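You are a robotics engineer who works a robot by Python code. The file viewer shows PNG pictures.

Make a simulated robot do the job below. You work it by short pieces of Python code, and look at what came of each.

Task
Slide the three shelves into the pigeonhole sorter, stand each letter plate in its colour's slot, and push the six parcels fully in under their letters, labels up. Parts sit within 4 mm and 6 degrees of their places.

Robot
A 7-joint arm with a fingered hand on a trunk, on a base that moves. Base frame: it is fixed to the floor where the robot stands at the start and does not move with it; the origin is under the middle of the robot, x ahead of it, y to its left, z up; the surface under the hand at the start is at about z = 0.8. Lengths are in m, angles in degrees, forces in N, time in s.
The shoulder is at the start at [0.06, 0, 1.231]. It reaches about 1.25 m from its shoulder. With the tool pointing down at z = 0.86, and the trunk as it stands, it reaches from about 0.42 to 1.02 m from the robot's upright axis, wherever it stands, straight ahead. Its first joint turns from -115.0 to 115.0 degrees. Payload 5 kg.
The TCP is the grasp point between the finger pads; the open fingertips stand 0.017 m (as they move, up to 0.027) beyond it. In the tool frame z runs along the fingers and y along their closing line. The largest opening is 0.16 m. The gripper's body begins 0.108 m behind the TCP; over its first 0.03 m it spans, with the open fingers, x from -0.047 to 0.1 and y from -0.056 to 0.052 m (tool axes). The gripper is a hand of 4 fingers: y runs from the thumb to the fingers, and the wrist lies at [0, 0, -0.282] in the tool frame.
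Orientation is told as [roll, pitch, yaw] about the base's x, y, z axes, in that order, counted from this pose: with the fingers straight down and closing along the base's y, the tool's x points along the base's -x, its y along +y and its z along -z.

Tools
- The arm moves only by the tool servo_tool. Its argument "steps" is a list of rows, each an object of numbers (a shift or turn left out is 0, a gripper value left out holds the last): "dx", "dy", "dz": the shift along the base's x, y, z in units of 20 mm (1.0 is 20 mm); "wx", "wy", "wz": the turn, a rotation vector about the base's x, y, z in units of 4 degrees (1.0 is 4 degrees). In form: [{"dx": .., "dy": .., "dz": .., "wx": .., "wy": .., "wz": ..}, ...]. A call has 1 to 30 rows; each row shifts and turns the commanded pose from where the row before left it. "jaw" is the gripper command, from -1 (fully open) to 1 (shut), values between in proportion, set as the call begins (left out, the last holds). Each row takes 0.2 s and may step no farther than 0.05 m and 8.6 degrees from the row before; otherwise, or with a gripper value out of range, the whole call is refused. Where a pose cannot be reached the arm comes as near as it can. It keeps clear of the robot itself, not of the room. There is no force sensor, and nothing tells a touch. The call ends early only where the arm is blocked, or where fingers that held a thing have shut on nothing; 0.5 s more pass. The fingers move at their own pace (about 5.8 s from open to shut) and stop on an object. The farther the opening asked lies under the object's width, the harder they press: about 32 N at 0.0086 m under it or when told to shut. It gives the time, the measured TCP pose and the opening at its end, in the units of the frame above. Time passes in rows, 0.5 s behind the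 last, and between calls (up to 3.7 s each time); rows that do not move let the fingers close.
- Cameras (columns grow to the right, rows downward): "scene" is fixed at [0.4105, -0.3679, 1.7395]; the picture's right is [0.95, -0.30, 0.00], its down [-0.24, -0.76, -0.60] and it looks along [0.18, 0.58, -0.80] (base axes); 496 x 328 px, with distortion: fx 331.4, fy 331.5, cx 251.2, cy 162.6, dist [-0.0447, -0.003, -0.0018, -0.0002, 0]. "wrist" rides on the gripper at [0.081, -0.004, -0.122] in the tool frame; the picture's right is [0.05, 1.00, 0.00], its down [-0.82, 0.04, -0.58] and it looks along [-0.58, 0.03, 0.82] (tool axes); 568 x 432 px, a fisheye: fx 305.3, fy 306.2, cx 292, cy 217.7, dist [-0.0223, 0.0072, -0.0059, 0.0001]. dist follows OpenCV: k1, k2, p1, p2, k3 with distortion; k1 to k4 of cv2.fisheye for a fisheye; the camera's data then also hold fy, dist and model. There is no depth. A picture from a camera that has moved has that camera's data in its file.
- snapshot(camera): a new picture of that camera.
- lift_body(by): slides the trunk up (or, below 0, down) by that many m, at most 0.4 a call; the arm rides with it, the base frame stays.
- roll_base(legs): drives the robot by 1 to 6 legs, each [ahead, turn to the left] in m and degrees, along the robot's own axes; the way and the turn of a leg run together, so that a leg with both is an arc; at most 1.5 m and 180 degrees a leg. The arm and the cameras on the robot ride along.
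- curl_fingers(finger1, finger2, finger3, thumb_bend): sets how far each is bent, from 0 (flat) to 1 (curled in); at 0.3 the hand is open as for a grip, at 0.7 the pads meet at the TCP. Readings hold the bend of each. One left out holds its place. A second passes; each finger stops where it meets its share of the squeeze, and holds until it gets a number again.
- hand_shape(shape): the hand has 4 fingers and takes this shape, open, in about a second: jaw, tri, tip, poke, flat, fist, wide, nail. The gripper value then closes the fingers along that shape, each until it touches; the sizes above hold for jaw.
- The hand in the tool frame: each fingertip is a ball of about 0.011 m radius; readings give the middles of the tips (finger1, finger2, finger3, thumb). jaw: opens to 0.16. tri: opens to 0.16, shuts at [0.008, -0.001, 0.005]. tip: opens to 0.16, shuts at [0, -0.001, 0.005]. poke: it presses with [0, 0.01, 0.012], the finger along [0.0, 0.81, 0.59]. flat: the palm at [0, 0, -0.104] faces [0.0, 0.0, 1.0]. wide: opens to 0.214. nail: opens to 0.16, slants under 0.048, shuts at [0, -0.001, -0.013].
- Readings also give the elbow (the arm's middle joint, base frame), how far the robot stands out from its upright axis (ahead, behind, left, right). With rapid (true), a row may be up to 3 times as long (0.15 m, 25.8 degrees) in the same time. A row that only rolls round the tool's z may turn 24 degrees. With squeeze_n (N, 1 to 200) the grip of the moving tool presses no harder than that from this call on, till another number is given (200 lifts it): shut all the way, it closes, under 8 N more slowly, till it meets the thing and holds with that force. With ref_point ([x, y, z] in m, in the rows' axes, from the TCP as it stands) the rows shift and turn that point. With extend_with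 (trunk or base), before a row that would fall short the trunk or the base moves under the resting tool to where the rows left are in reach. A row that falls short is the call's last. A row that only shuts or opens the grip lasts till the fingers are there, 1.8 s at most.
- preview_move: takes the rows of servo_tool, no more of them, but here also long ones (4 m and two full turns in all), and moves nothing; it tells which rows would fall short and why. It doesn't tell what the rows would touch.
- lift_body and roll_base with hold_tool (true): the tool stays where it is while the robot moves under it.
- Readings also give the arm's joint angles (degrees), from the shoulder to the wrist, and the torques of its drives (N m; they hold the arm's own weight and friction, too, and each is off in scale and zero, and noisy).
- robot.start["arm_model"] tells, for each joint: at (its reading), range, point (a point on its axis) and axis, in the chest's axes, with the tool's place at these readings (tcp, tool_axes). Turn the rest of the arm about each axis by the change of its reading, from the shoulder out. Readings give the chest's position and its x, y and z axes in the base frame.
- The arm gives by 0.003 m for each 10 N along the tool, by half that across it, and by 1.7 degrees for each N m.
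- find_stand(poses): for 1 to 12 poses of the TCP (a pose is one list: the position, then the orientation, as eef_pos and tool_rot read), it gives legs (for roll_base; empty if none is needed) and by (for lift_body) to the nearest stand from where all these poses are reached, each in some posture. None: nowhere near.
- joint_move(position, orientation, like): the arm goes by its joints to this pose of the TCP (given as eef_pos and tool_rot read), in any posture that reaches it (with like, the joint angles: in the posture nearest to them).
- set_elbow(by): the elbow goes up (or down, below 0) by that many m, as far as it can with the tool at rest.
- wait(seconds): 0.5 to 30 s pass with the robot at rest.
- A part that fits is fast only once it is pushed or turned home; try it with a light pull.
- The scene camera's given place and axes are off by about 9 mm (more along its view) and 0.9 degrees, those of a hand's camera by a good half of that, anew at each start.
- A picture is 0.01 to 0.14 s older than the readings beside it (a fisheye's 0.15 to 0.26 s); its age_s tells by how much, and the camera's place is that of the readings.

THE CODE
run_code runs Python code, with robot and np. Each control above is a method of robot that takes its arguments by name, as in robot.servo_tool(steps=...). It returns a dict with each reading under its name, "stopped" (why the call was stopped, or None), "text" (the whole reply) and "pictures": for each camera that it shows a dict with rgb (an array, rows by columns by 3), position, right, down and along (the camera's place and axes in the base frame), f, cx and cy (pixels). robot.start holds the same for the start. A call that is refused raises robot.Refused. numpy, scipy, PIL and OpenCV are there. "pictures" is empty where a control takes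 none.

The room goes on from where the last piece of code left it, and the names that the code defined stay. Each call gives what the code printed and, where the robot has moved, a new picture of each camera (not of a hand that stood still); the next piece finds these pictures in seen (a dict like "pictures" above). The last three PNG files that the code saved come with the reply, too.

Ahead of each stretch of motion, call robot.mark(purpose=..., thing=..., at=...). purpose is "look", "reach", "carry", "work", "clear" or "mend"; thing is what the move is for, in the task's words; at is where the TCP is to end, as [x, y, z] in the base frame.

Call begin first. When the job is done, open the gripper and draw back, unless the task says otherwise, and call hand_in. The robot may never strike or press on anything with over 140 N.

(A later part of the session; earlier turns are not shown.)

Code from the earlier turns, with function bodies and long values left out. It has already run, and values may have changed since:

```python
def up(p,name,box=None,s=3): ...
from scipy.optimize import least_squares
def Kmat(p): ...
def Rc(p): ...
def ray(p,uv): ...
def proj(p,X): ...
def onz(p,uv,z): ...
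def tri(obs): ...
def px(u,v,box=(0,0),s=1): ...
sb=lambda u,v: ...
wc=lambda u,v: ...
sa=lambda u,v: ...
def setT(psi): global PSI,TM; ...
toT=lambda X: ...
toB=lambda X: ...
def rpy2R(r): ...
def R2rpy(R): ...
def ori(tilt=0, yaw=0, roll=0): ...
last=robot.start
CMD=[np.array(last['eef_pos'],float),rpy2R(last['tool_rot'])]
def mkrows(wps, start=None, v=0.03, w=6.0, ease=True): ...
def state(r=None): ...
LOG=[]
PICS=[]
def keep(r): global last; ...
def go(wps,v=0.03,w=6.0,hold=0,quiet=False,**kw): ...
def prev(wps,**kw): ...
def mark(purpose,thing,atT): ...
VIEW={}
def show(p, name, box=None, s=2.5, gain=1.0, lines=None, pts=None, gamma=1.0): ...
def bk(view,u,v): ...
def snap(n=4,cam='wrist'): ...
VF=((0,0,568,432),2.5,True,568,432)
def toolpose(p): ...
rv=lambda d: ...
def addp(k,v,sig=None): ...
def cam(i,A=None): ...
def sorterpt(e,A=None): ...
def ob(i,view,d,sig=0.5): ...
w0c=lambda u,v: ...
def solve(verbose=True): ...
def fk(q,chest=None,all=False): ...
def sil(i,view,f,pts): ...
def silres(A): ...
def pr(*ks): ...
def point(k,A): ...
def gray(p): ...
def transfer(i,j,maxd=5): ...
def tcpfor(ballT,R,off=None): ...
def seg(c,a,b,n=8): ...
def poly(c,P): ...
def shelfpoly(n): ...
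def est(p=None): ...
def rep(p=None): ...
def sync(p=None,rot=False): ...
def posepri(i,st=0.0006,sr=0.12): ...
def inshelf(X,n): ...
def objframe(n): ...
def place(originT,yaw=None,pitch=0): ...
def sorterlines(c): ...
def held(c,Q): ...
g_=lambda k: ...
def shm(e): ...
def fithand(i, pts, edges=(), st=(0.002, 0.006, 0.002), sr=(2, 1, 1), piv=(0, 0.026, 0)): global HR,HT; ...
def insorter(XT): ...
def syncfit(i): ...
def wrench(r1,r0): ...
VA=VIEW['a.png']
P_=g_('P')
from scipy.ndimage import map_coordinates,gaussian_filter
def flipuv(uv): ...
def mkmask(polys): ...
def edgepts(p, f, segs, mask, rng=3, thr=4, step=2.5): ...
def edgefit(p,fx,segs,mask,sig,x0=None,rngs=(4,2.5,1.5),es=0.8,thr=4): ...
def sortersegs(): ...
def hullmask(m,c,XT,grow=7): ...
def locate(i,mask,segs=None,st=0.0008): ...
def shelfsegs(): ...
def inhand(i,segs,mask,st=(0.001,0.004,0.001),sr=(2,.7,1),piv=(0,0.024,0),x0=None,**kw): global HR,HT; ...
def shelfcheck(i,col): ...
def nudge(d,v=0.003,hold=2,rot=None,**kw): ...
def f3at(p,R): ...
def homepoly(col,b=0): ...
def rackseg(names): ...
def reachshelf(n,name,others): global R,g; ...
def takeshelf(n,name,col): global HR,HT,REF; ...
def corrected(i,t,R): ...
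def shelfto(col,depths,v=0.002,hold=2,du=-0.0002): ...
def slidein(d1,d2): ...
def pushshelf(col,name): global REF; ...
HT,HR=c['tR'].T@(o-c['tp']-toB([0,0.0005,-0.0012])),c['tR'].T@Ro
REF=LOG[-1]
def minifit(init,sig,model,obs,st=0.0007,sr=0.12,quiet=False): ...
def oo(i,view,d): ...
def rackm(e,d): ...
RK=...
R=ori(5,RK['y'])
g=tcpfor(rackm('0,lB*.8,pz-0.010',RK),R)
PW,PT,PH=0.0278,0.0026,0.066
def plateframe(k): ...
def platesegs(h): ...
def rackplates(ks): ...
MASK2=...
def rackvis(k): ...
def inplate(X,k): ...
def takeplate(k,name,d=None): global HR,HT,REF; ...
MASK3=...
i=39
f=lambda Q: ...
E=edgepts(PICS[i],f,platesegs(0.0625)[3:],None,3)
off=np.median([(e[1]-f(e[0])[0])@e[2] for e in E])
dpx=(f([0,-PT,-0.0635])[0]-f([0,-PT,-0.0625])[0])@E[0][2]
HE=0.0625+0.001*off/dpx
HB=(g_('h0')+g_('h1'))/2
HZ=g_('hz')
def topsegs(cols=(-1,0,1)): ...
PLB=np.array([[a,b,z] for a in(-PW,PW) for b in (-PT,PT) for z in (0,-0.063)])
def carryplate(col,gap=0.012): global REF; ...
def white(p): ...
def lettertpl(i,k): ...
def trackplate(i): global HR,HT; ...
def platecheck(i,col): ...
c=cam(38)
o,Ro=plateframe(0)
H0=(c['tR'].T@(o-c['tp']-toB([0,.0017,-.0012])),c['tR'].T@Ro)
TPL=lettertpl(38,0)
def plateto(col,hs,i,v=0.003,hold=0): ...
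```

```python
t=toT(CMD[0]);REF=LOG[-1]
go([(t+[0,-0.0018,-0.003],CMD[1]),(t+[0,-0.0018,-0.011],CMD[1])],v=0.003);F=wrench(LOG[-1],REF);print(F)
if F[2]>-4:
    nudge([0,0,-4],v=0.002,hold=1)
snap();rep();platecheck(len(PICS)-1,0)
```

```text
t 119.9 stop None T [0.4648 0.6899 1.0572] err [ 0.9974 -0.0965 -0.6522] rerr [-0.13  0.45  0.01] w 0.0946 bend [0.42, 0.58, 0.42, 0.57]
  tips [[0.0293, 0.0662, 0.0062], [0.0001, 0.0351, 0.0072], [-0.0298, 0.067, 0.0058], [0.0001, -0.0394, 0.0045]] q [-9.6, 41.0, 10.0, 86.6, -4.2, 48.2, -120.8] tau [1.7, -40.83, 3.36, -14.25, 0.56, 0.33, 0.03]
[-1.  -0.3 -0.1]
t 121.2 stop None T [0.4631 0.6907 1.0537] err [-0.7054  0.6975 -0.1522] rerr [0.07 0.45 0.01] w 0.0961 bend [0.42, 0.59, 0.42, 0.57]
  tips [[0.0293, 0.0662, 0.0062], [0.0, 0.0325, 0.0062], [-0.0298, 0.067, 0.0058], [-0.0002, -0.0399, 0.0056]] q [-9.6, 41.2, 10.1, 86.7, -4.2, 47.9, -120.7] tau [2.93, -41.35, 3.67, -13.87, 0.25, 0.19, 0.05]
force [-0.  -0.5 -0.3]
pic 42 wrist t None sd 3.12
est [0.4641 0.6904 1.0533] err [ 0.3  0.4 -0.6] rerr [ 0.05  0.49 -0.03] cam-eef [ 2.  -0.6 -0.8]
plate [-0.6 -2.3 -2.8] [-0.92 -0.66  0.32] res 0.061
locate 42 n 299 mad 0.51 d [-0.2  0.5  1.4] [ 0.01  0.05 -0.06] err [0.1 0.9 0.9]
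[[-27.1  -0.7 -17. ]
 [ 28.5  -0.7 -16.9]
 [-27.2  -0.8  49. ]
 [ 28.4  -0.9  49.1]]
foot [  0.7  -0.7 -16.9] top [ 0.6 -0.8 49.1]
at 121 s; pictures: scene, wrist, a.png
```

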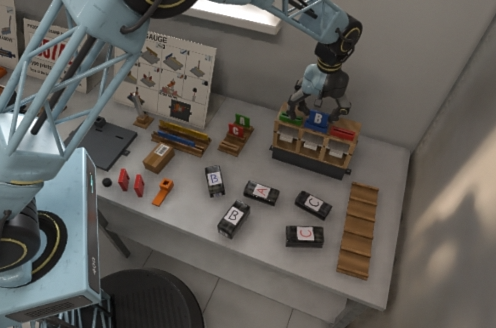

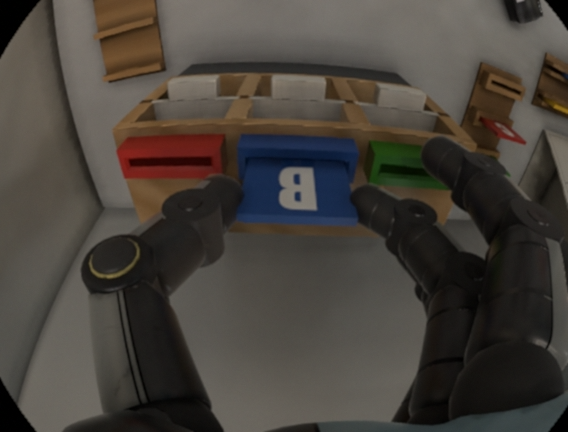

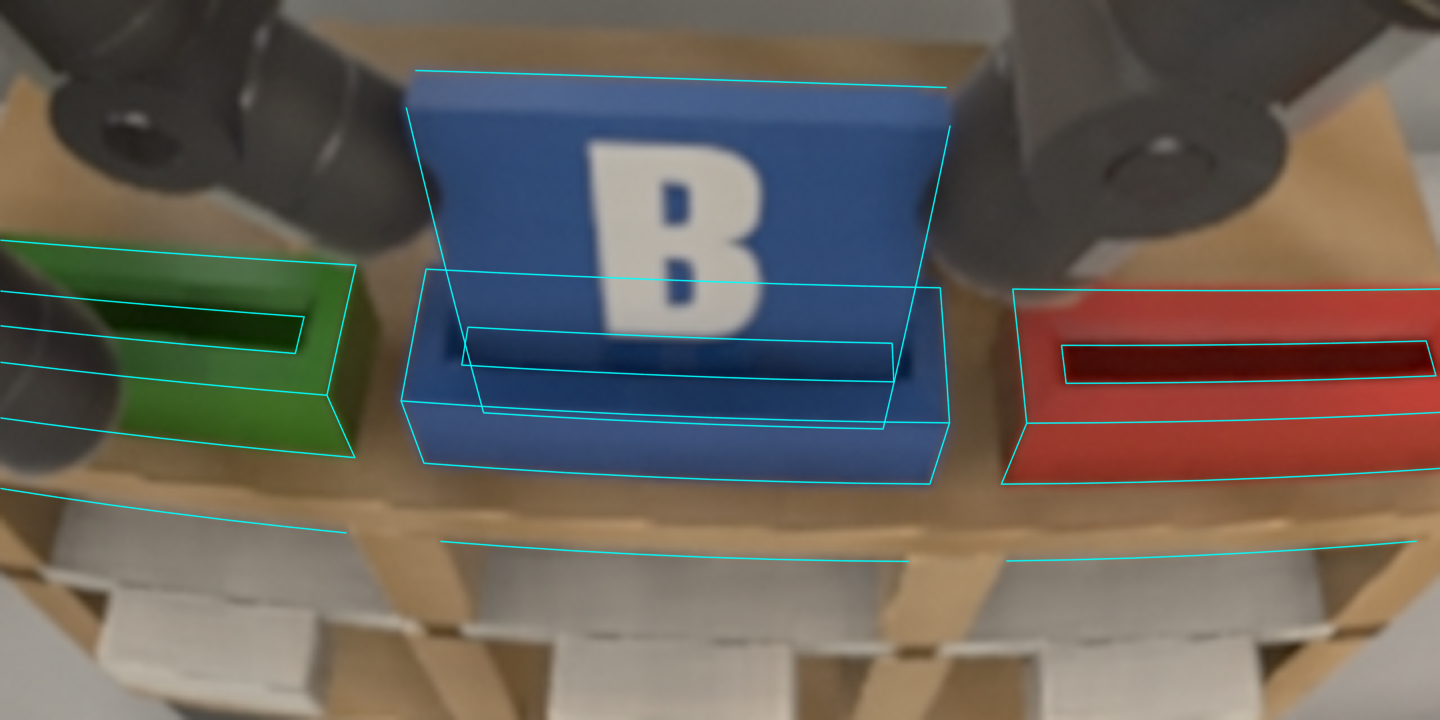

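```python
V42=VIEW['a.png'];c=cam(42)
def intool(c,uv,x):
    d=c['tR'].T@ray(c,uv);o=c['tR'].T@(c['position']-c['tp']);return o+d*(x-o[0])/d[0]
for x in (.011,.013): print('f2 DIP',intool(c,bk(V42,125,150),x),'cap ends',intool(c,bk(V42,50,120),x),intool(c,bk(V42,205,180),x))
for x in (.013,.015): print('th IP',intool(c,bk(V42,1155,175),x),intool(c,bk(V42,1030,200),x),intool(c,bk(V42,1285,145),x))
print('f1 DIP',intool(cam(17),bk(VA,508,972),.042),'PIP',intool(cam(7),bk(VF,335,605),.043),'f3 PIP',intool(cam(7),bk(VF,452,293),-.017),'f3 DIP',intool(cam(7),bk(VF,663,385),-.018), 'th MP',intool(cam(7),bk(VF,1155,428),.016))
print('open f1 PIP',intool(cam(37),bk(VF,72,535),.043),'DIP',intool(cam(37),bk(VF,205,672),.042))
mark('clear','letter plate B',toT(CMD[0])+[0,0,0.04])
keep(robot.curl_fingers(finger2=0.5,thumb_bend=0.5));state()
snap();platecheck(len(PICS)-1,0)
```

```text
f2 DIP [ 0.011   0.053  -0.0113] cap ends [ 0.011   0.0601 -0.016 ] [ 0.011   0.0455 -0.0066]
f2 DIP [ 0.013   0.0513 -0.0144] cap ends [ 0.013   0.0581 -0.019 ] [ 0.013   0.0439 -0.0098]
th IP [ 0.013  -0.0474 -0.018 ] [ 0.013  -0.0364 -0.0131] [ 0.013  -0.0586 -0.0236]
th IP [ 0.015  -0.0463 -0.021 ] [ 0.015  -0.0356 -0.0162] [ 0.015  -0.0572 -0.0264]
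f1 DIP [ 0.042   0.0002 -0.032 ] PIP [ 0.043   0.0332 -0.0506] f3 PIP [-0.017   0.0349 -0.0487] f3 DIP [-0.018   0.0006 -0.0274] th MP [ 0.016  -0.0674 -0.0581]
open f1 PIP [ 0.043   0.0699 -0.0615] DIP [ 0.042   0.0718 -0.0221]
t 122.5 stop None T [0.4633 0.6908 1.0534] err [-0.5518  0.8255 -0.4522] rerr [ 0.07  0.45 -0.09] w 0.1088 bend [0.42, 0.5, 0.42, 0.47]
  tips [[0.0293, 0.0662, 0.0062], [-0.0002, 0.0509, 0.0062], [-0.0298, 0.067, 0.0058], [0.0, -0.0538, 0.0044]] q [-9.6, 41.3, 10.1, 86.7, -4.2, 47.9, -120.7] tau [1.82, -41.84, 3.16, -14.07, 0.26, 0.21, 0.06]
pic 43 wrist t None sd 3.13
plate [-0.7 -2.1 -3.2] [-1.6  -0.68  0.29] res 0.057
locate 43 n 299 mad 0.48 d [-0.1  0.6  1.2] [-0.    0.04 -0.03] err [0.3 1.1 0.4]
[[-27.1  -0.9 -17.1]
 [ 28.5  -1.1 -17. ]
 [-27.1  -0.3  48.9]
 [ 28.5  -0.4  49. ]]
foot [  0.7  -1.  -17.1] top [ 0.7 -0.4 48.9]
at 122 s; pictures: scene, wrist, a.png
```

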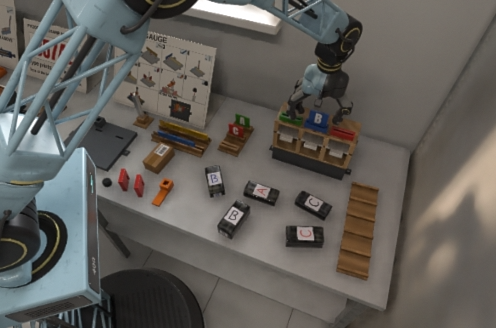

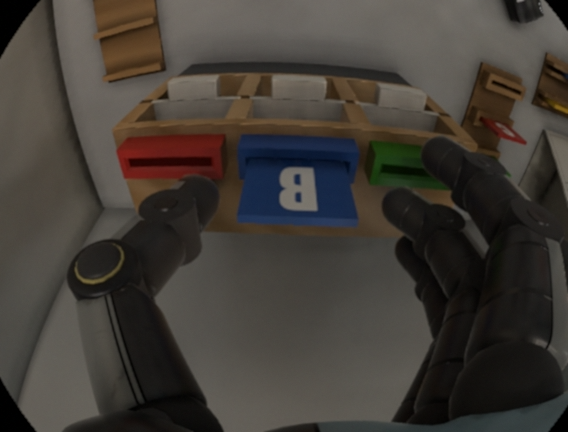

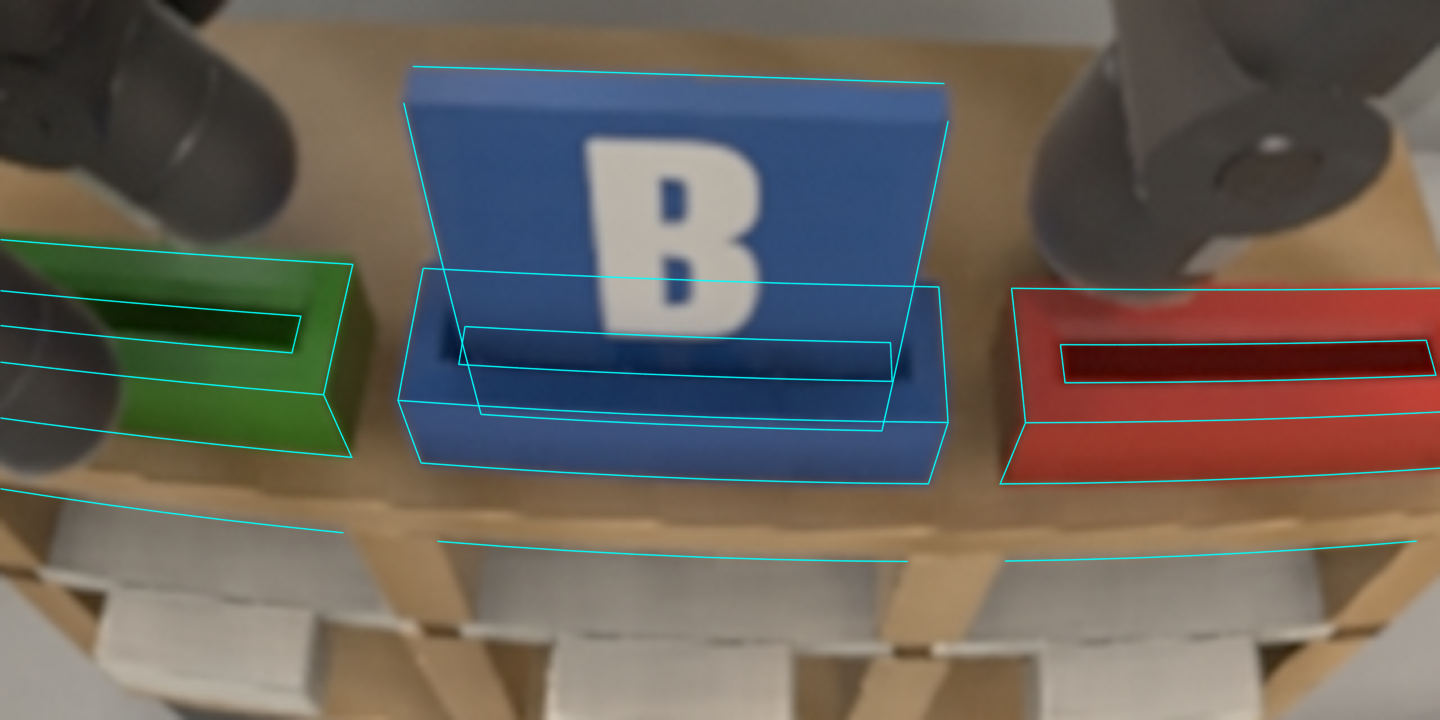

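```python
HB=0.0175
def reachplate(k,name,depth=0.0055):
    global R,g
    t=toT(CMD[0]);R=ori(5,RK['y']);g=tcpfor(rackm('0,%d*s,pz'%k,RK)-[0,0,depth],R);CMD[1]=est()[1]
    mark('reach',name,g)
    go([([t[0],t[1],1.085],CMD[1]),([t[0]-0.02,t[1],1.10],CMD[1]),([0.26,(t[1]+g[1])/2,1.085],R),([0.205,g[1],1.02],R),(g+[0,-0.001,0.07],R),(g+[0,-0.001,0.028],R)],v=0.028,hold=2)
    snap();rep();i=len(PICS)-1;locate(i,MASK2,rackvis(k),st=0.002)
    tt,RR=corrected(i,g,R);print(tt-g);return tt,RR
def atplate(k):
    p=snap();rep();i=len(PICS)-1;locate(i,MASK2,rackvis(k),st=0.002);c=cam(i)
    for t in ([0.0,0.039,0.0063],[0.0,-0.04,0.0044]): print(inplate(c['tp']+c['tR']@np.array(t),k))
    show(p,'a.png',(130,90,420,330),4,gain=1.3,gamma=0.8,lines=[seg(c,toT(a),toT(b)) for a,b in rackvis(k)])
tt,RR=reachplate(1,'letter plate C')
tt=g+0.6*(tt-g)+0.4*np.array([-0.0005,-0.001,-0.0005])
go([(tt,RR)],v=0.008,hold=2);atplate(1)
```

```text
t 126.6 stop None T [0.188  0.7111 0.901 ] err [1.2795 1.7954 1.3803] rerr [-0.01 -0.2   0.23] w 0.1083 bend [0.42, 0.5, 0.42, 0.48]
  tips [[0.0293, 0.0662, 0.0062], [-0.0002, 0.0509, 0.0062], [-0.0298, 0.067, 0.0058], [-0.0001, -0.0527, 0.0041]] q [-33.2, 45.4, 6.4, 103.3, -8.4, 26.7, -93.0] tau [2.83, -40.26, 2.45, -10.31, 0.11, 0.14, 0.17]
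pic 44 wrist t None sd 1.42
est [0.188  0.711  0.9013] err [1.3 1.7 1.7] rerr [ 0.04 -0.18  0.2 ] cam-eef [ 0.  -0.2  0.6]
locate 44 n 159 mad 0.22 d [ 0.  -0.2  0.6] [ 0.12 -0.09 -0.06] err [1.3 1.5 2.2]
[-0.0013 -0.0015 -0.0022]
t 128.4 stop None T [0.1857 0.7101 0.8702] err [-0.0157  1.1049  0.1126] rerr [ 0.28 -0.38  0.37] w 0.1083 bend [0.42, 0.5, 0.42, 0.48]
  tips [[0.0293, 0.0662, 0.0062], [-0.0002, 0.0509, 0.0062], [-0.0298, 0.067, 0.0058], [-0.0001, -0.0527, 0.0041]] q [-33.6, 48.1, 6.0, 103.0, -9.1, 24.2, -92.4] tau [2.13, -40.0, 2.35, -10.19, 0.19, 0.2, 0.1]
pic 45 wrist t None sd 3.09
est [0.1861 0.7095 0.8698] err [ 0.4  0.5 -0.3] rerr [ 0.3  -0.32  0.34] cam-eef [ 0.9 -1.2 -0.9]
locate 45 n 188 mad 0.23 d [ 1.1 -0.5  1.3] [ 0.07 -0.09 -0.1 ] err [1.5 0.  0.9]
[-0.0387 -0.001  -0.0075]
[ 0.0403 -0.001  -0.0054]
at 128 s; pictures: scene, wrist, a.png
```

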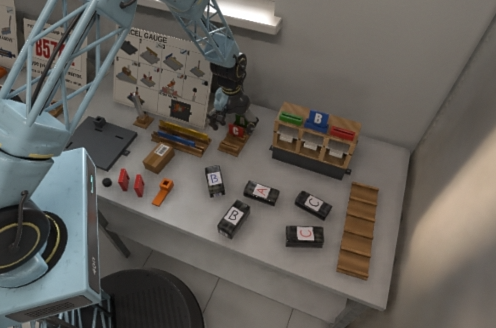

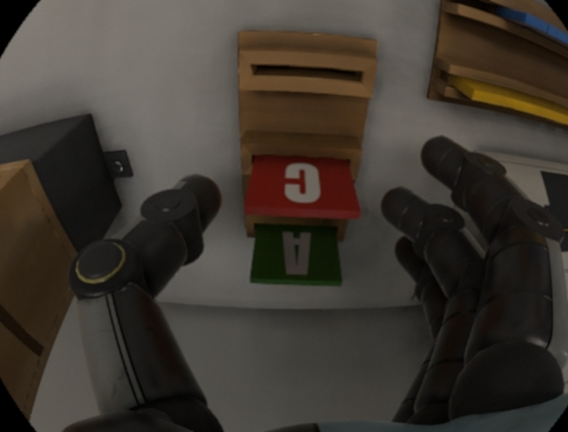

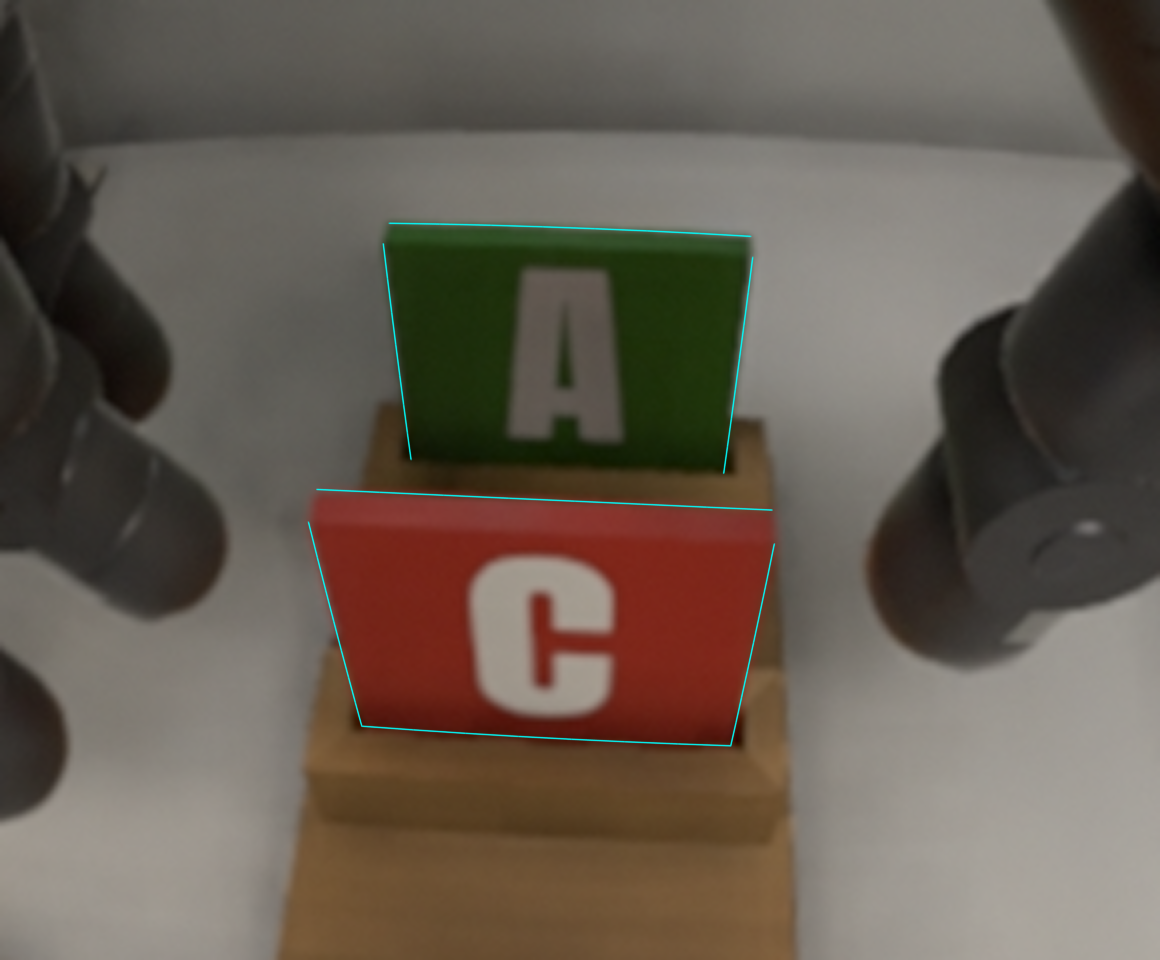

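```python
def takeplate(k,name,d=None):
    global HT,HR,REF,H0,TPL
    i=len(PICS)-1;c=cam(i);d=np.zeros(3) if d is None else np.array(d)/1000;TPL=lettertpl(i,k)
    if np.abs(d).max()>0: go([(toT(CMD[0])+d,CMD[1])],quiet=True)
    keep(robot.curl_fingers(finger2=0.597,thumb_bend=0.573));state();REF=LOG[-1]
    o,Ro=plateframe(k);HT,HR=c['tR'].T@(o-c['tp']-toB(d)),c['tR'].T@Ro;H0=(HT.copy(),HR.copy())
    t=toT(CMD[0]);col={0:0,1:1,2:-1}[k]
    mark('carry',name,sorterpt((col*P_,0.0177,1.068)))
    go([(t+[0,0,0.002],CMD[1]),(t+[0,0,0.035],CMD[1])],v=0.007)
    p=snap();i=len(PICS)-1;posepri(i);trackplate(i)
    return np.linalg.norm(HT-H0[0])<0.003 and last['fingertips'][1][1]-last['fingertips'][3][1]>0.071
ok=takeplate(1,'letter plate C')
if ok:
    col=1;t,R=place(sorterpt((col*P_-0.0005,HB,HZ+PH+0.012)));s=toT(CMD[0]);CMD[1]=est()[1]
    go([([s[0]+0.02,s[1]-0.02,0.99],CMD[1]),([0.24,0.665,1.08],R),([0.31,0.645,t[2]+0.018],R),([t[0]-0.02,0.645,t[2]+0.018],R),(t+[0,-0.025,0.012],R),(t+[0,0,0.007],R),(t,R)],v=0.028,hold=3)
    snap();rep();REF=LOG[-1];platecheck(len(PICS)-1,col)
```

```text
t 129.7 stop None T [0.1855 0.7102 0.8702] err [-0.2205  1.1945  0.1126] rerr [ 0.29 -0.28  0.38] w 0.0949 bend [0.42, 0.58, 0.42, 0.56]
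  tips [[0.0293, 0.0662, 0.0062], [0.0, 0.035, 0.007], [-0.0298, 0.067, 0.0058], [0.0006, -0.0395, 0.0035]] q [-33.5, 48.1, 6.1, 103.0, -9.1, 24.2, -92.5] tau [2.45, -40.1, 2.29, -9.91, 0.17, 0.16, 0.15]
t 131.5 stop None T [0.1842 0.7083 0.9061] err [-1.5267 -0.6747  1.0126] rerr [ 0.28 -0.38  0.37] w 0.0943 bend [0.42, 0.58, 0.42, 0.56]
  tips [[0.0293, 0.0662, 0.0062], [0.0, 0.035, 0.007], [-0.0298, 0.067, 0.0058], [-0.0004, -0.0392, 0.0024]] q [-33.0, 44.8, 6.9, 103.8, -9.1, 26.8, -92.4] tau [2.15, -38.79, 2.21, -10.78, 0.21, 0.22, 0.04]
pic 46 wrist t None sd 4.19
plate [ 0.3 -0.6  0. ] [-0.52 -1.33 -0.04] res 0.052
t 136.3 stop None T [0.5452 0.6906 1.0898] err [-0.2617 -0.4045  0.0002] rerr [-0.35 -0.07 -0.17] w 0.0943 bend [0.42, 0.58, 0.42, 0.56]
  tips [[0.0293, 0.0662, 0.0062], [0.0, 0.035, 0.007], [-0.0298, 0.067, 0.0058], [-0.0004, -0.0392, 0.0024]] q [-4.5, 44.9, 11.5, 74.7, -4.5, 57.5, -126.0] tau [3.0, -44.4, 3.86, -15.21, 0.29, 0.04, 0.12]
pic 47 wrist t None sd 1.86
est [0.5459 0.6906 1.0895] err [ 0.5 -0.4 -0.3] rerr [-0.33  0.03 -0.14] cam-eef [ 1.5  0.1 -0.6]
plate [ 0.1 -0.5  0.4] [-0.61 -1.43  0.15] res 0.072
locate 47 n 252 mad 0.44 d [0.1 1.  2.3] [-0.05  0.01  0.09] err [0.6 0.6 2.1]
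[[-27.7   0.3  13.6]
 [ 27.9   0.4  13.7]
 [-27.8   0.8  79.6]
 [ 27.8   1.   79.7]]
foot [ 0.1  0.3 13.7] top [ 0.   0.9 79.7]
at 136 s; pictures: scene, wrist, a.png
```

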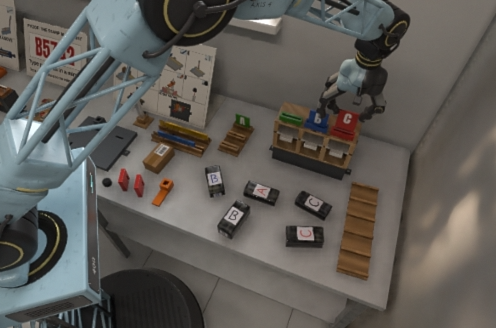

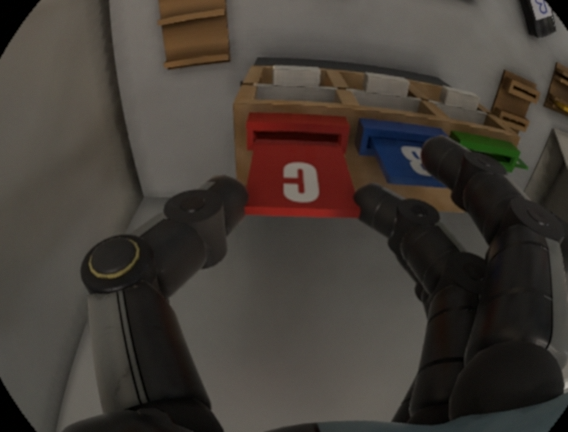

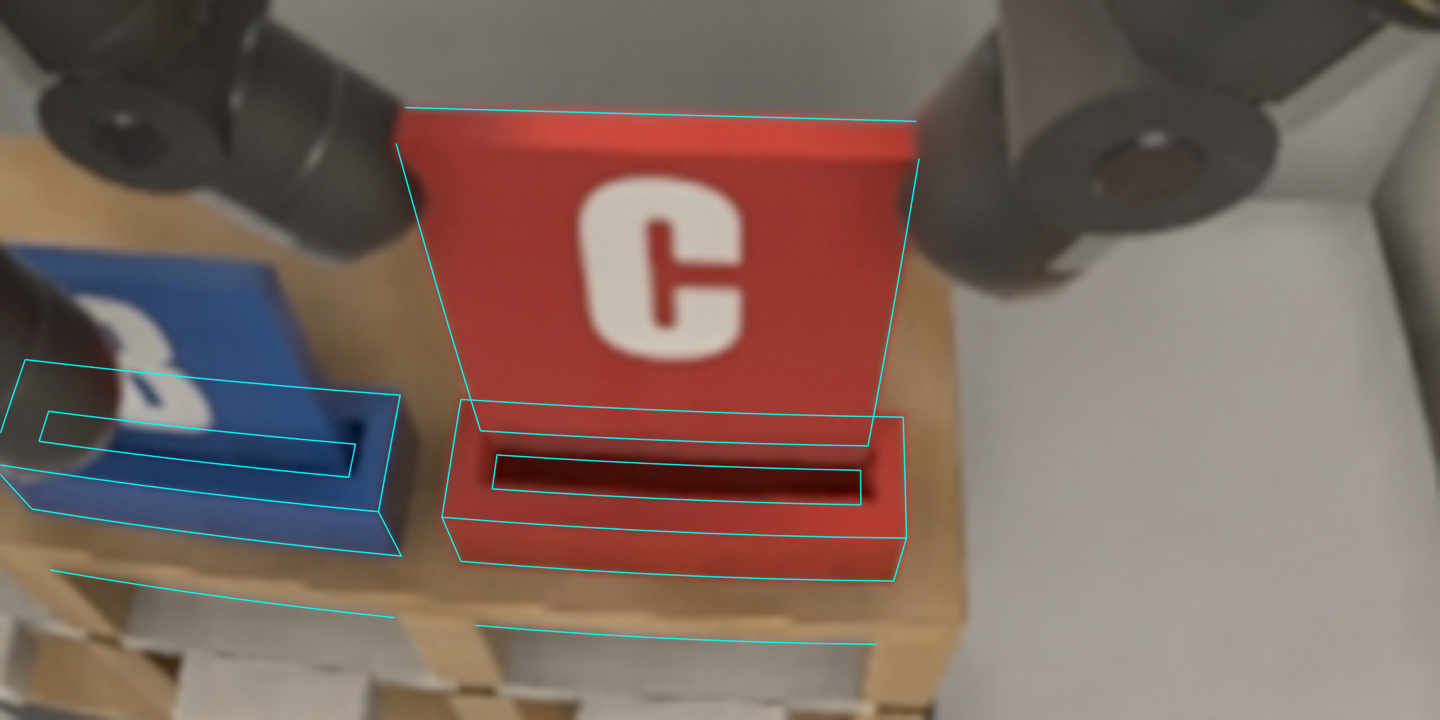

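```python
HB=0.0173
F=plateto(1,[0.006,-0.0072],47,hold=2)
snap();rep();platecheck(len(PICS)-1,1)
```

```text
t 138.4 stop None T [0.5457 0.6889 1.0685] err [ 0.238  -1.0055 -0.4026] rerr [-0.32  0.23  0.13] w 0.0943 bend [0.42, 0.58, 0.42, 0.56]
  tips [[0.0293, 0.0662, 0.0062], [0.0, 0.035, 0.007], [-0.0298, 0.067, 0.0058], [-0.0004, -0.0392, 0.0024]] q [-4.7, 45.8, 10.5, 75.8, -3.3, 55.2, -127.0] tau [2.56, -44.9, 3.96, -14.8, 0.38, 0.15, 0.14]
force [-0.6 -0.2  0.3]
pic 48 wrist t None sd 2.15
est [0.5453 0.6895 1.0688] err [-0.1 -0.4 -0.1] rerr [-0.29  0.21  0.11] cam-eef [-0.7  1.2  0.5]
plate [ 0.2 -0.5  0.2] [-0.3  -1.25  0.06] res 0.054
locate 48 n 276 mad 0.39 d [1.5 0.8 1.2] [-0.14 -0.05  0.14] err [1.4 0.4 1.1]
[[-27.2  -0.1  -7.8]
 [ 28.4   0.1  -8.1]
 [-26.9  -0.5  58.2]
 [ 28.7  -0.3  57.9]]
foot [ 0.6 -0.  -7.9] top [ 0.9 -0.4 58.1]
at 138 s; pictures: scene, wrist, a.png
```

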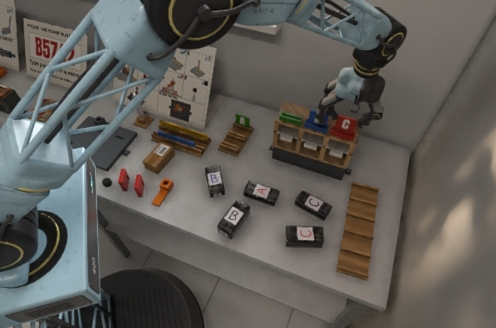

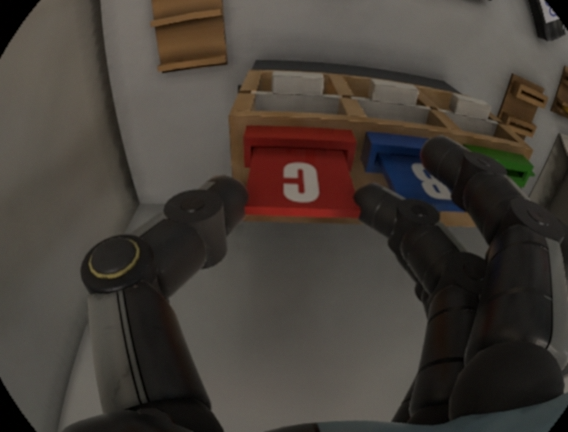

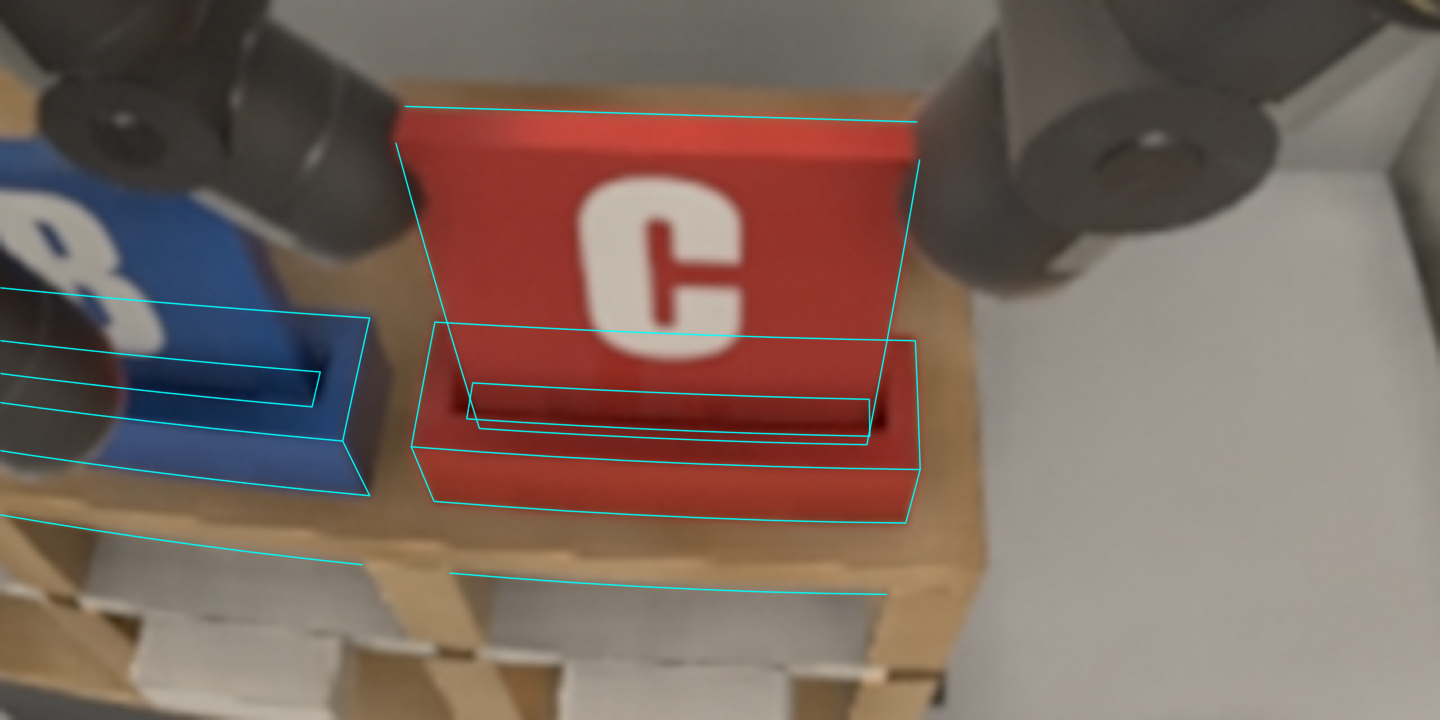

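```python
mark('clear','letter plate C',toT(CMD[0])+[0,0,0.02])
keep(robot.curl_fingers(finger2=0.555,thumb_bend=0.52));state()
snap();H0=(HT+HR@np.array([0,0,-0.009]),HR.copy());platecheck(len(PICS)-1,1)
```

```text
t 139.7 stop None T [0.5455 0.6889 1.0685] err [ 0.0971 -0.9927 -0.4026] rerr [-0.32  0.23  0.13] w 0.1039 bend [0.42, 0.57, 0.42, 0.52]
  tips [[0.0293, 0.0662, 0.0062], [-0.0005, 0.0374, 0.0069], [-0.0298, 0.067, 0.0058], [0.0003, -0.0475, 0.0041]] q [-4.7, 45.8, 10.5, 75.8, -3.3, 55.2, -127.0] tau [2.44, -44.1, 3.03, -14.69, 0.26, 0.23, 0.14]
pic 49 wrist t None sd 2.86
plate [-0.8 -1.6 -0.9] [-0.7   1.82 -0.12] res 0.046
locate 49 n 240 mad 0.49 d [1.3 0.9 1.3] [-0.12 -0.04  0.12] err [1.2 0.5 1.1]
[[-27.7   0.1 -14.9]
 [ 27.9   0.2 -17. ]
 [-25.3   0.6  51. ]
 [ 30.3   0.6  49. ]]
foot [  0.1   0.2 -15.9] top [ 2.5  0.6 50. ]
at 140 s; pictures: scene, wrist, a.png
```

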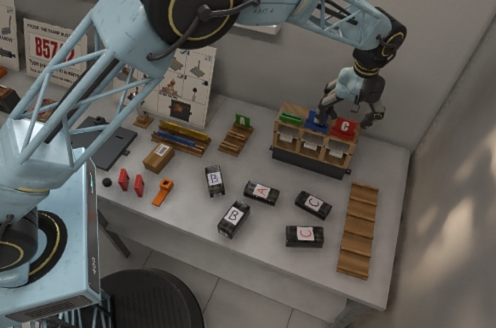

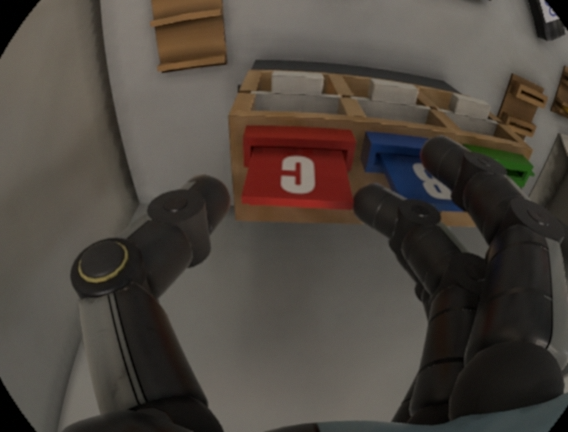

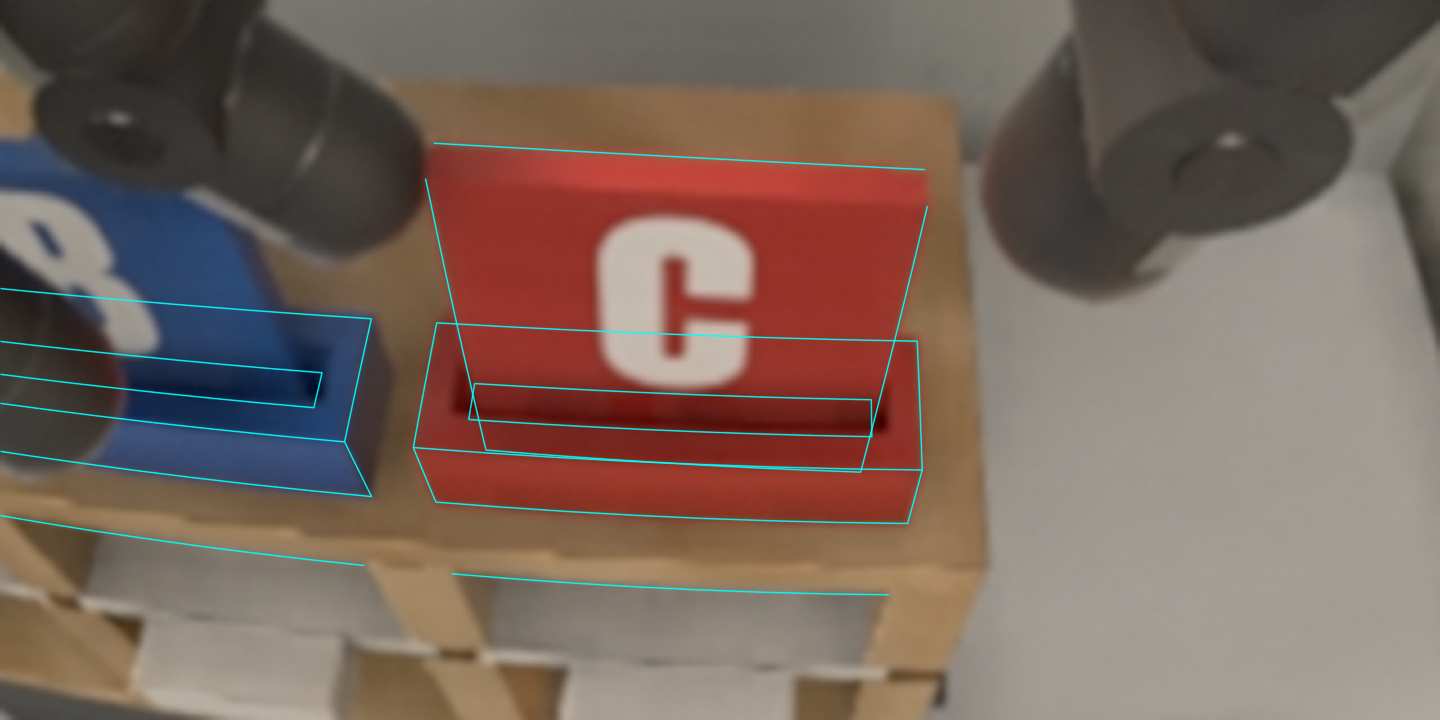

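```python
t=toT(CMD[0]);c0=cam(49)
go([(t+[-0.0005,0,0.018],CMD[1])],v=0.007,quiet=True)
keep(robot.curl_fingers(finger2=0.5,thumb_bend=0.5));state()
def stay(c0,i):
    # the plate stays in the room: restate its pose in the new tool frame
    global H0
    posepri(i);c=cam(i);H0=(c['tR'].T@(c0['tp']+c0['tR']@HT-c['tp']),c['tR'].T@c0['tR']@HR)
snap();i=len(PICS)-1;posepri(49);stay(cam(49),i);platecheck(i,1)
```

```text
t 141.8 stop None T [0.5435 0.6902 1.087 ] err [-1.4129  0.3263  0.0974] rerr [-0.32  0.23  0.13] w 0.1071 bend [0.42, 0.5, 0.42, 0.51]
  tips [[0.0293, 0.0662, 0.0062], [-0.0005, 0.0502, 0.007], [-0.0298, 0.067, 0.0058], [0.0001, -0.0523, 0.005]] q [-4.8, 44.8, 10.8, 75.5, -3.4, 56.6, -126.7] tau [2.5, -43.89, 3.75, -15.54, 0.41, 0.22, 0.13]
pic 50 wrist t None sd 2.17
plate [ 0.8  0.4 -0.8] [ 0.23 -2.07 -0.12] res 0.065
locate 50 n 256 mad 0.43 d [0.2 1.3 0.5] [-0.09 -0.03  0.09] err [-0.7  0.9  0.9]
[[-27.2   0.  -16. ]
 [ 28.4  -0.1 -16.1]
 [-27.2   0.1  50. ]
 [ 28.4   0.1  49.9]]
foot [  0.6  -0.  -16.1] top [ 0.6  0.1 49.9]
at 142 s; pictures: scene, wrist, a.png
```

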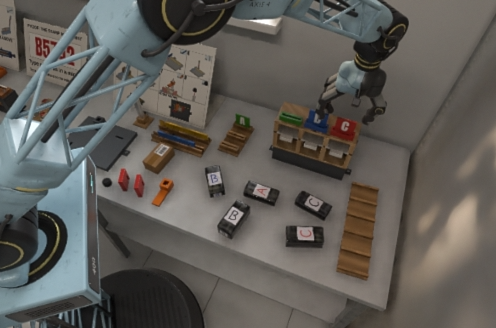

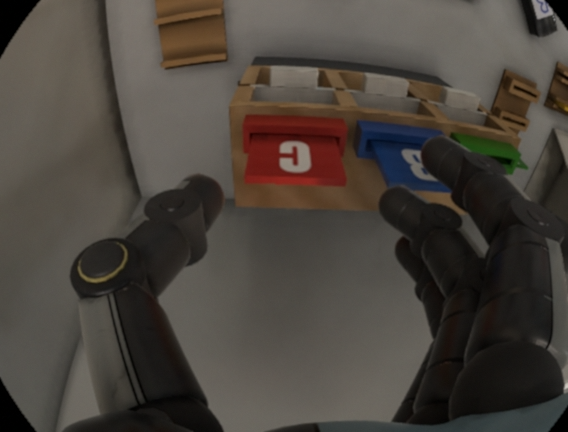

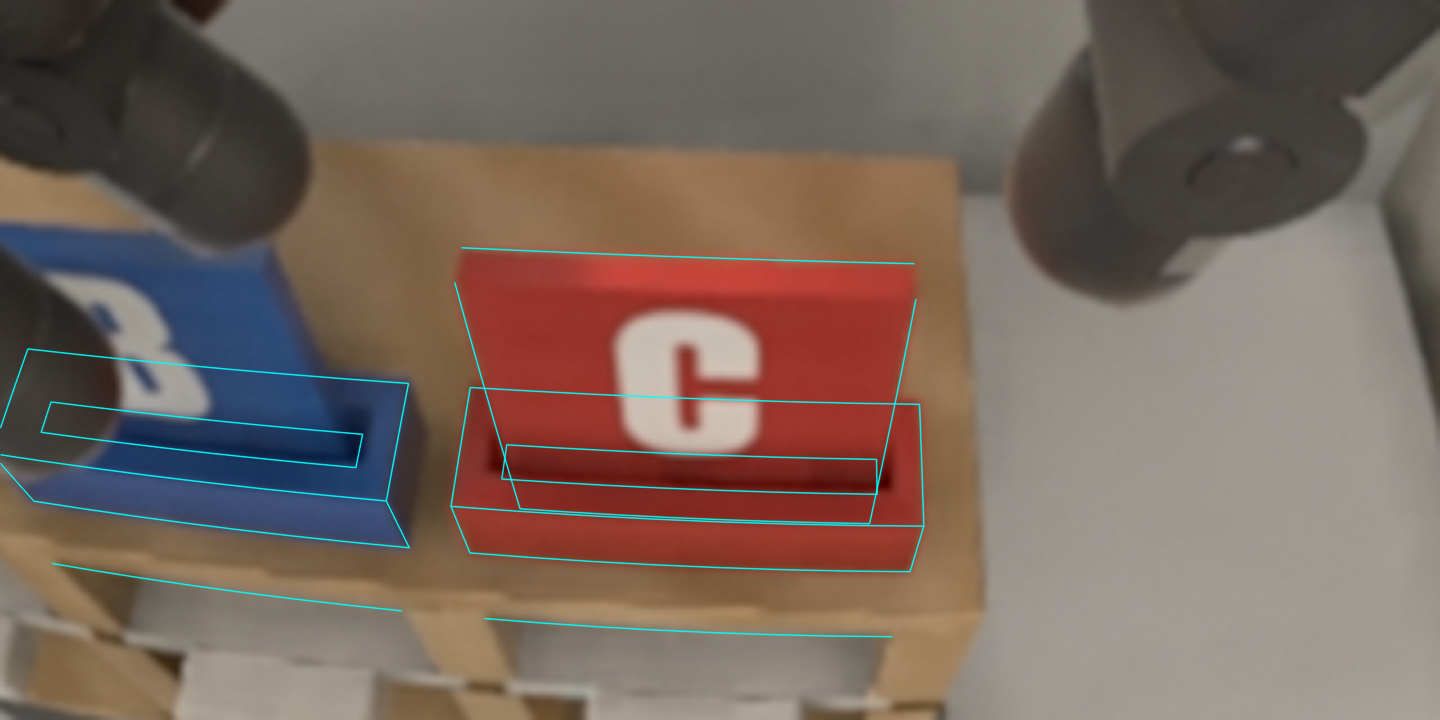

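```python
k=2;t=toT(CMD[0]);R=ori(5,RK['y']);g=tcpfor(rackm('0,%d*s,pz'%k,RK)-[0,0,0.005],R);CMD[1]=est()[1]
mark('reach','letter plate A',g)
go([([t[0]-0.03,t[1]+0.005,1.10],CMD[1]),([0.27,0.745,1.09],R),([0.21,g[1]-0.005,1.03],R),(g+[0,-0.001,0.07],R),(g+[0,-0.001,0.028],R)],v=0.03,hold=2)
snap();rep();i=len(PICS)-1;locate(i,MASK2,rackvis(k),st=0.002)
tt,RR=corrected(i,g,R);print(tt-g)
tt=g+0.6*(tt-g)+0.4*np.array([-0.001,-0.0003,-0.001])
go([(tt,RR)],v=0.008,hold=2);atplate(2)
```

```text
t 146.0 stop None T [0.1893 0.7658 0.8996] err [ 0.224   1.8059 -0.5197] rerr [-0.2   0.01  0.05] w 0.1072 bend [0.42, 0.5, 0.42, 0.51]
  tips [[0.0293, 0.0662, 0.0062], [-0.0005, 0.0502, 0.007], [-0.0298, 0.067, 0.0058], [0.0001, -0.0523, 0.005]] q [-33.8, 49.5, 6.9, 94.1, -8.4, 32.1, -92.8] tau [2.6, -42.74, 2.68, -10.94, 0.18, 0.12, 0.09]
pic 51 wrist t None sd 3.58
est [0.1901 0.7646 0.8998] err [ 1.   0.6 -0.4] rerr [-0.19  0.02  0.05] cam-eef [ 1.6 -2.4  0.3]
locate 51 n 98 mad 0.28 d [0.3 0.1 0.4] [ 0.11 -0.07 -0.02] err [1.3 0.7 0. ]
[-0.0013 -0.0007 -0.    ]
t 147.6 stop None T [0.1872 0.7639 0.872 ] err [-0.6588 -0.516   0.3058] rerr [-0.26  0.15 -0.31] w 0.1072 bend [0.42, 0.5, 0.42, 0.51]
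  tips [[0.0293, 0.0662, 0.0062], [-0.0005, 0.0502, 0.007], [-0.0298, 0.067, 0.0058], [0.0001, -0.0523, 0.005]] q [-34.3, 51.8, 6.5, 93.8, -8.7, 30.1, -91.8] tau [1.94, -43.08, 2.71, -11.22, 0.22, 0.27, 0.15]
pic 52 wrist t None sd 2.18
est [0.1874 0.764  0.8721] err [-0.4 -0.5  0.4] rerr [-0.23  0.07 -0.35] cam-eef [0.4 0.1 0.1]
locate 52 n 119 mad 0.31 d [ 0.6 -0.1 -0.1] [ 0.14 -0.08 -0.03] err [ 0.1 -0.6  0.3]
[-0.0403 -0.0006 -0.0064]
[ 0.0387 -0.0013 -0.0046]
at 148 s; pictures: scene, wrist, a.png
```

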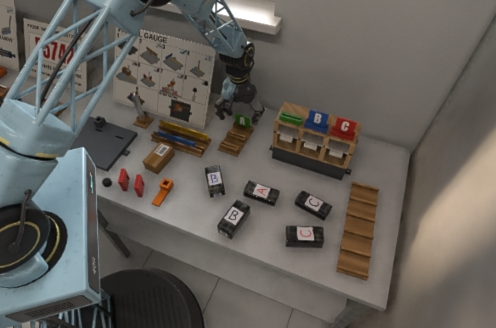

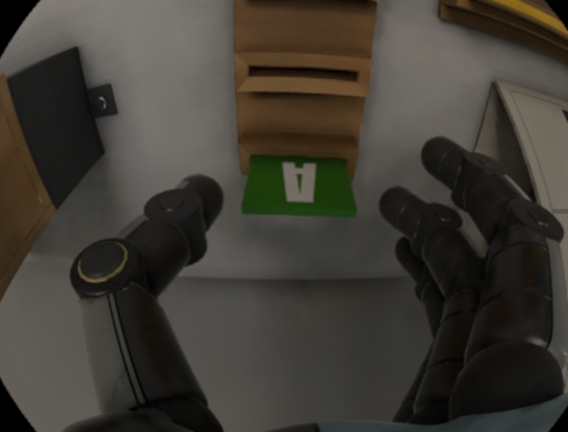

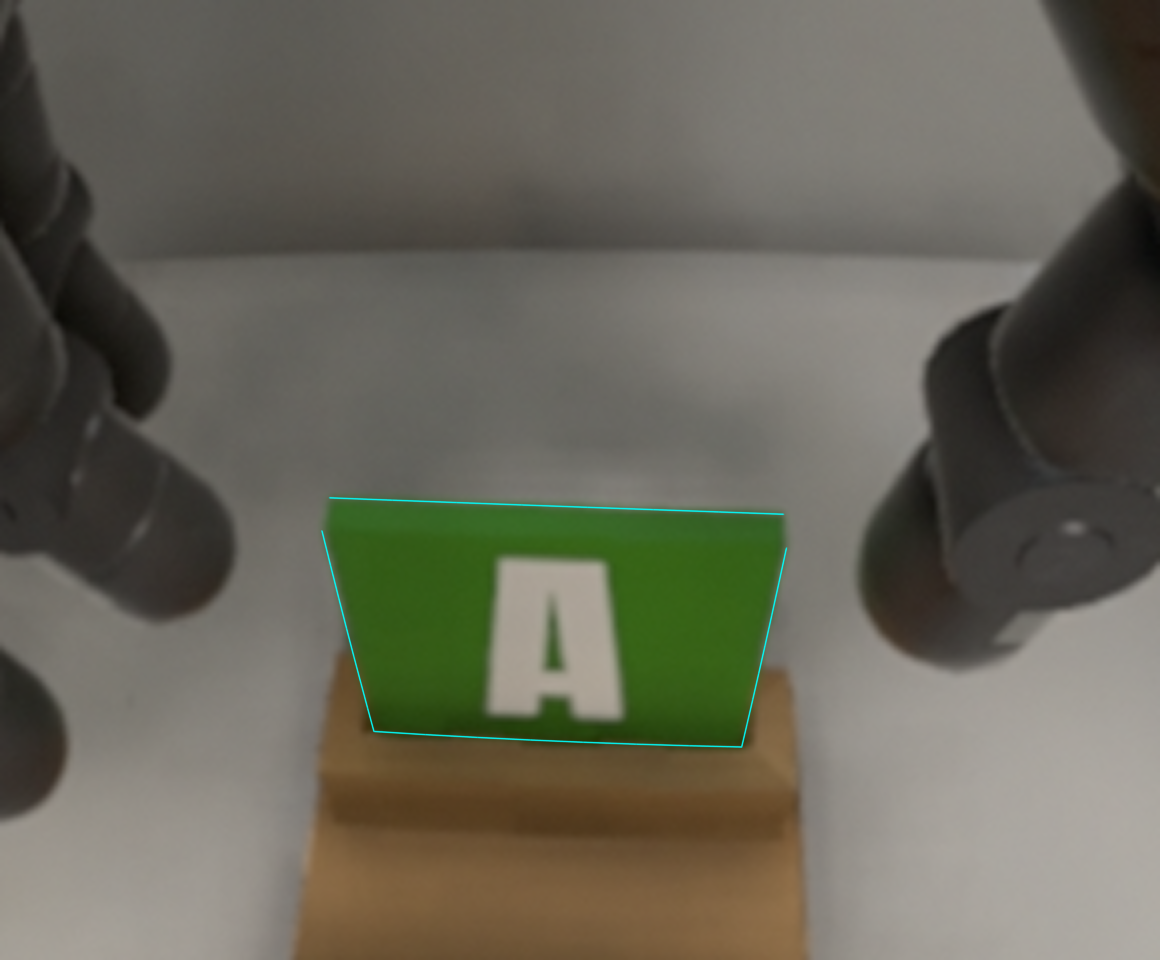

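```python
ok=takeplate(2,'letter plate A')
if ok:
    col=-1;t,R=place(sorterpt((col*P_-0.0007,HB,HZ+PH+0.011)));s=toT(CMD[0]);CMD[1]=est()[1]
    go([([s[0]+0.015,s[1]-0.025,0.99],CMD[1]),([0.24,0.712,1.08],R),([0.30,t[1],t[2]+0.02],R),(t+[-0.02,0,0.015],R),(t+[0,0,0.007],R),(t,R)],v=0.028,hold=3)
    snap();rep();REF=LOG[-1];platecheck(len(PICS)-1,col)
```

```text
t 148.9 stop None T [0.187  0.764  0.8722] err [-0.8637 -0.4263  0.5058] rerr [-0.26  0.15 -0.31] w 0.0943 bend [0.42, 0.58, 0.42, 0.56]
  tips [[0.0293, 0.0662, 0.0062], [0.0008, 0.0348, 0.0072], [-0.0298, 0.067, 0.0058], [-0.0001, -0.0393, 0.0035]] q [-34.3, 51.8, 6.6, 93.8, -8.7, 30.1, -91.9] tau [3.09, -42.69, 2.86, -11.52, 0.17, 0.15, 0.06]
t 150.7 stop None T [0.1869 0.7644 0.9069] err [-0.9021 -0.0678  0.2058] rerr [-0.26  0.15 -0.31] w 0.0942 bend [0.42, 0.58, 0.42, 0.57]
  tips [[0.0293, 0.0662, 0.0062], [0.0008, 0.0348, 0.0072], [-0.0298, 0.067, 0.0058], [0.0009, -0.039, 0.0043]] q [-33.8, 48.8, 7.2, 94.3, -8.7, 32.6, -91.8] tau [3.01, -42.21, 2.39, -11.52, 0.2, 0.15, 0.02]
pic 53 wrist t None sd 2.85
plate [0.4 0.8 0.5] [-0.49 -1.46 -0.11] res 0.054
t 154.2 stop None T [0.3826 0.689  1.0897] err [-1.7957 -0.81   -0.5387] rerr [ 0.22 -0.23  0.19] w 0.0942 bend [0.42, 0.58, 0.42, 0.57]
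  tips [[0.0293, 0.0662, 0.0062], [0.0008, 0.0348, 0.0072], [-0.0298, 0.067, 0.0058], [0.0009, -0.039, 0.0043]] q [-13.0, 35.3, 11.7, 92.8, -3.7, 48.2, -115.7] tau [2.14, -39.17, 2.83, -14.19, 0.24, 0.06, 0.18]
pic 54 wrist t None sd 4.41
est [0.3836 0.6892 1.0896] err [-0.8 -0.6 -0.7] rerr [ 0.23 -0.13  0.15] cam-eef [ 1.9  0.4 -0.3]
plate [0.4 0.9 0.5] [-0.49 -1.5  -0.02] res 0.069
locate 54 n 343 mad 0.32 d [-0.2  1.5  1.2] [-0.02  0.03  0.02] err [-1.   0.9  0.5]
[[-29.4   1.   11.4]
 [ 26.2   1.3  11.6]
 [-29.6   0.8  77.4]
 [ 26.    1.   77.6]]
foot [-1.6  1.1 11.5] top [-1.8  0.9 77.5]
at 154 s; pictures: scene, wrist, a.png
```

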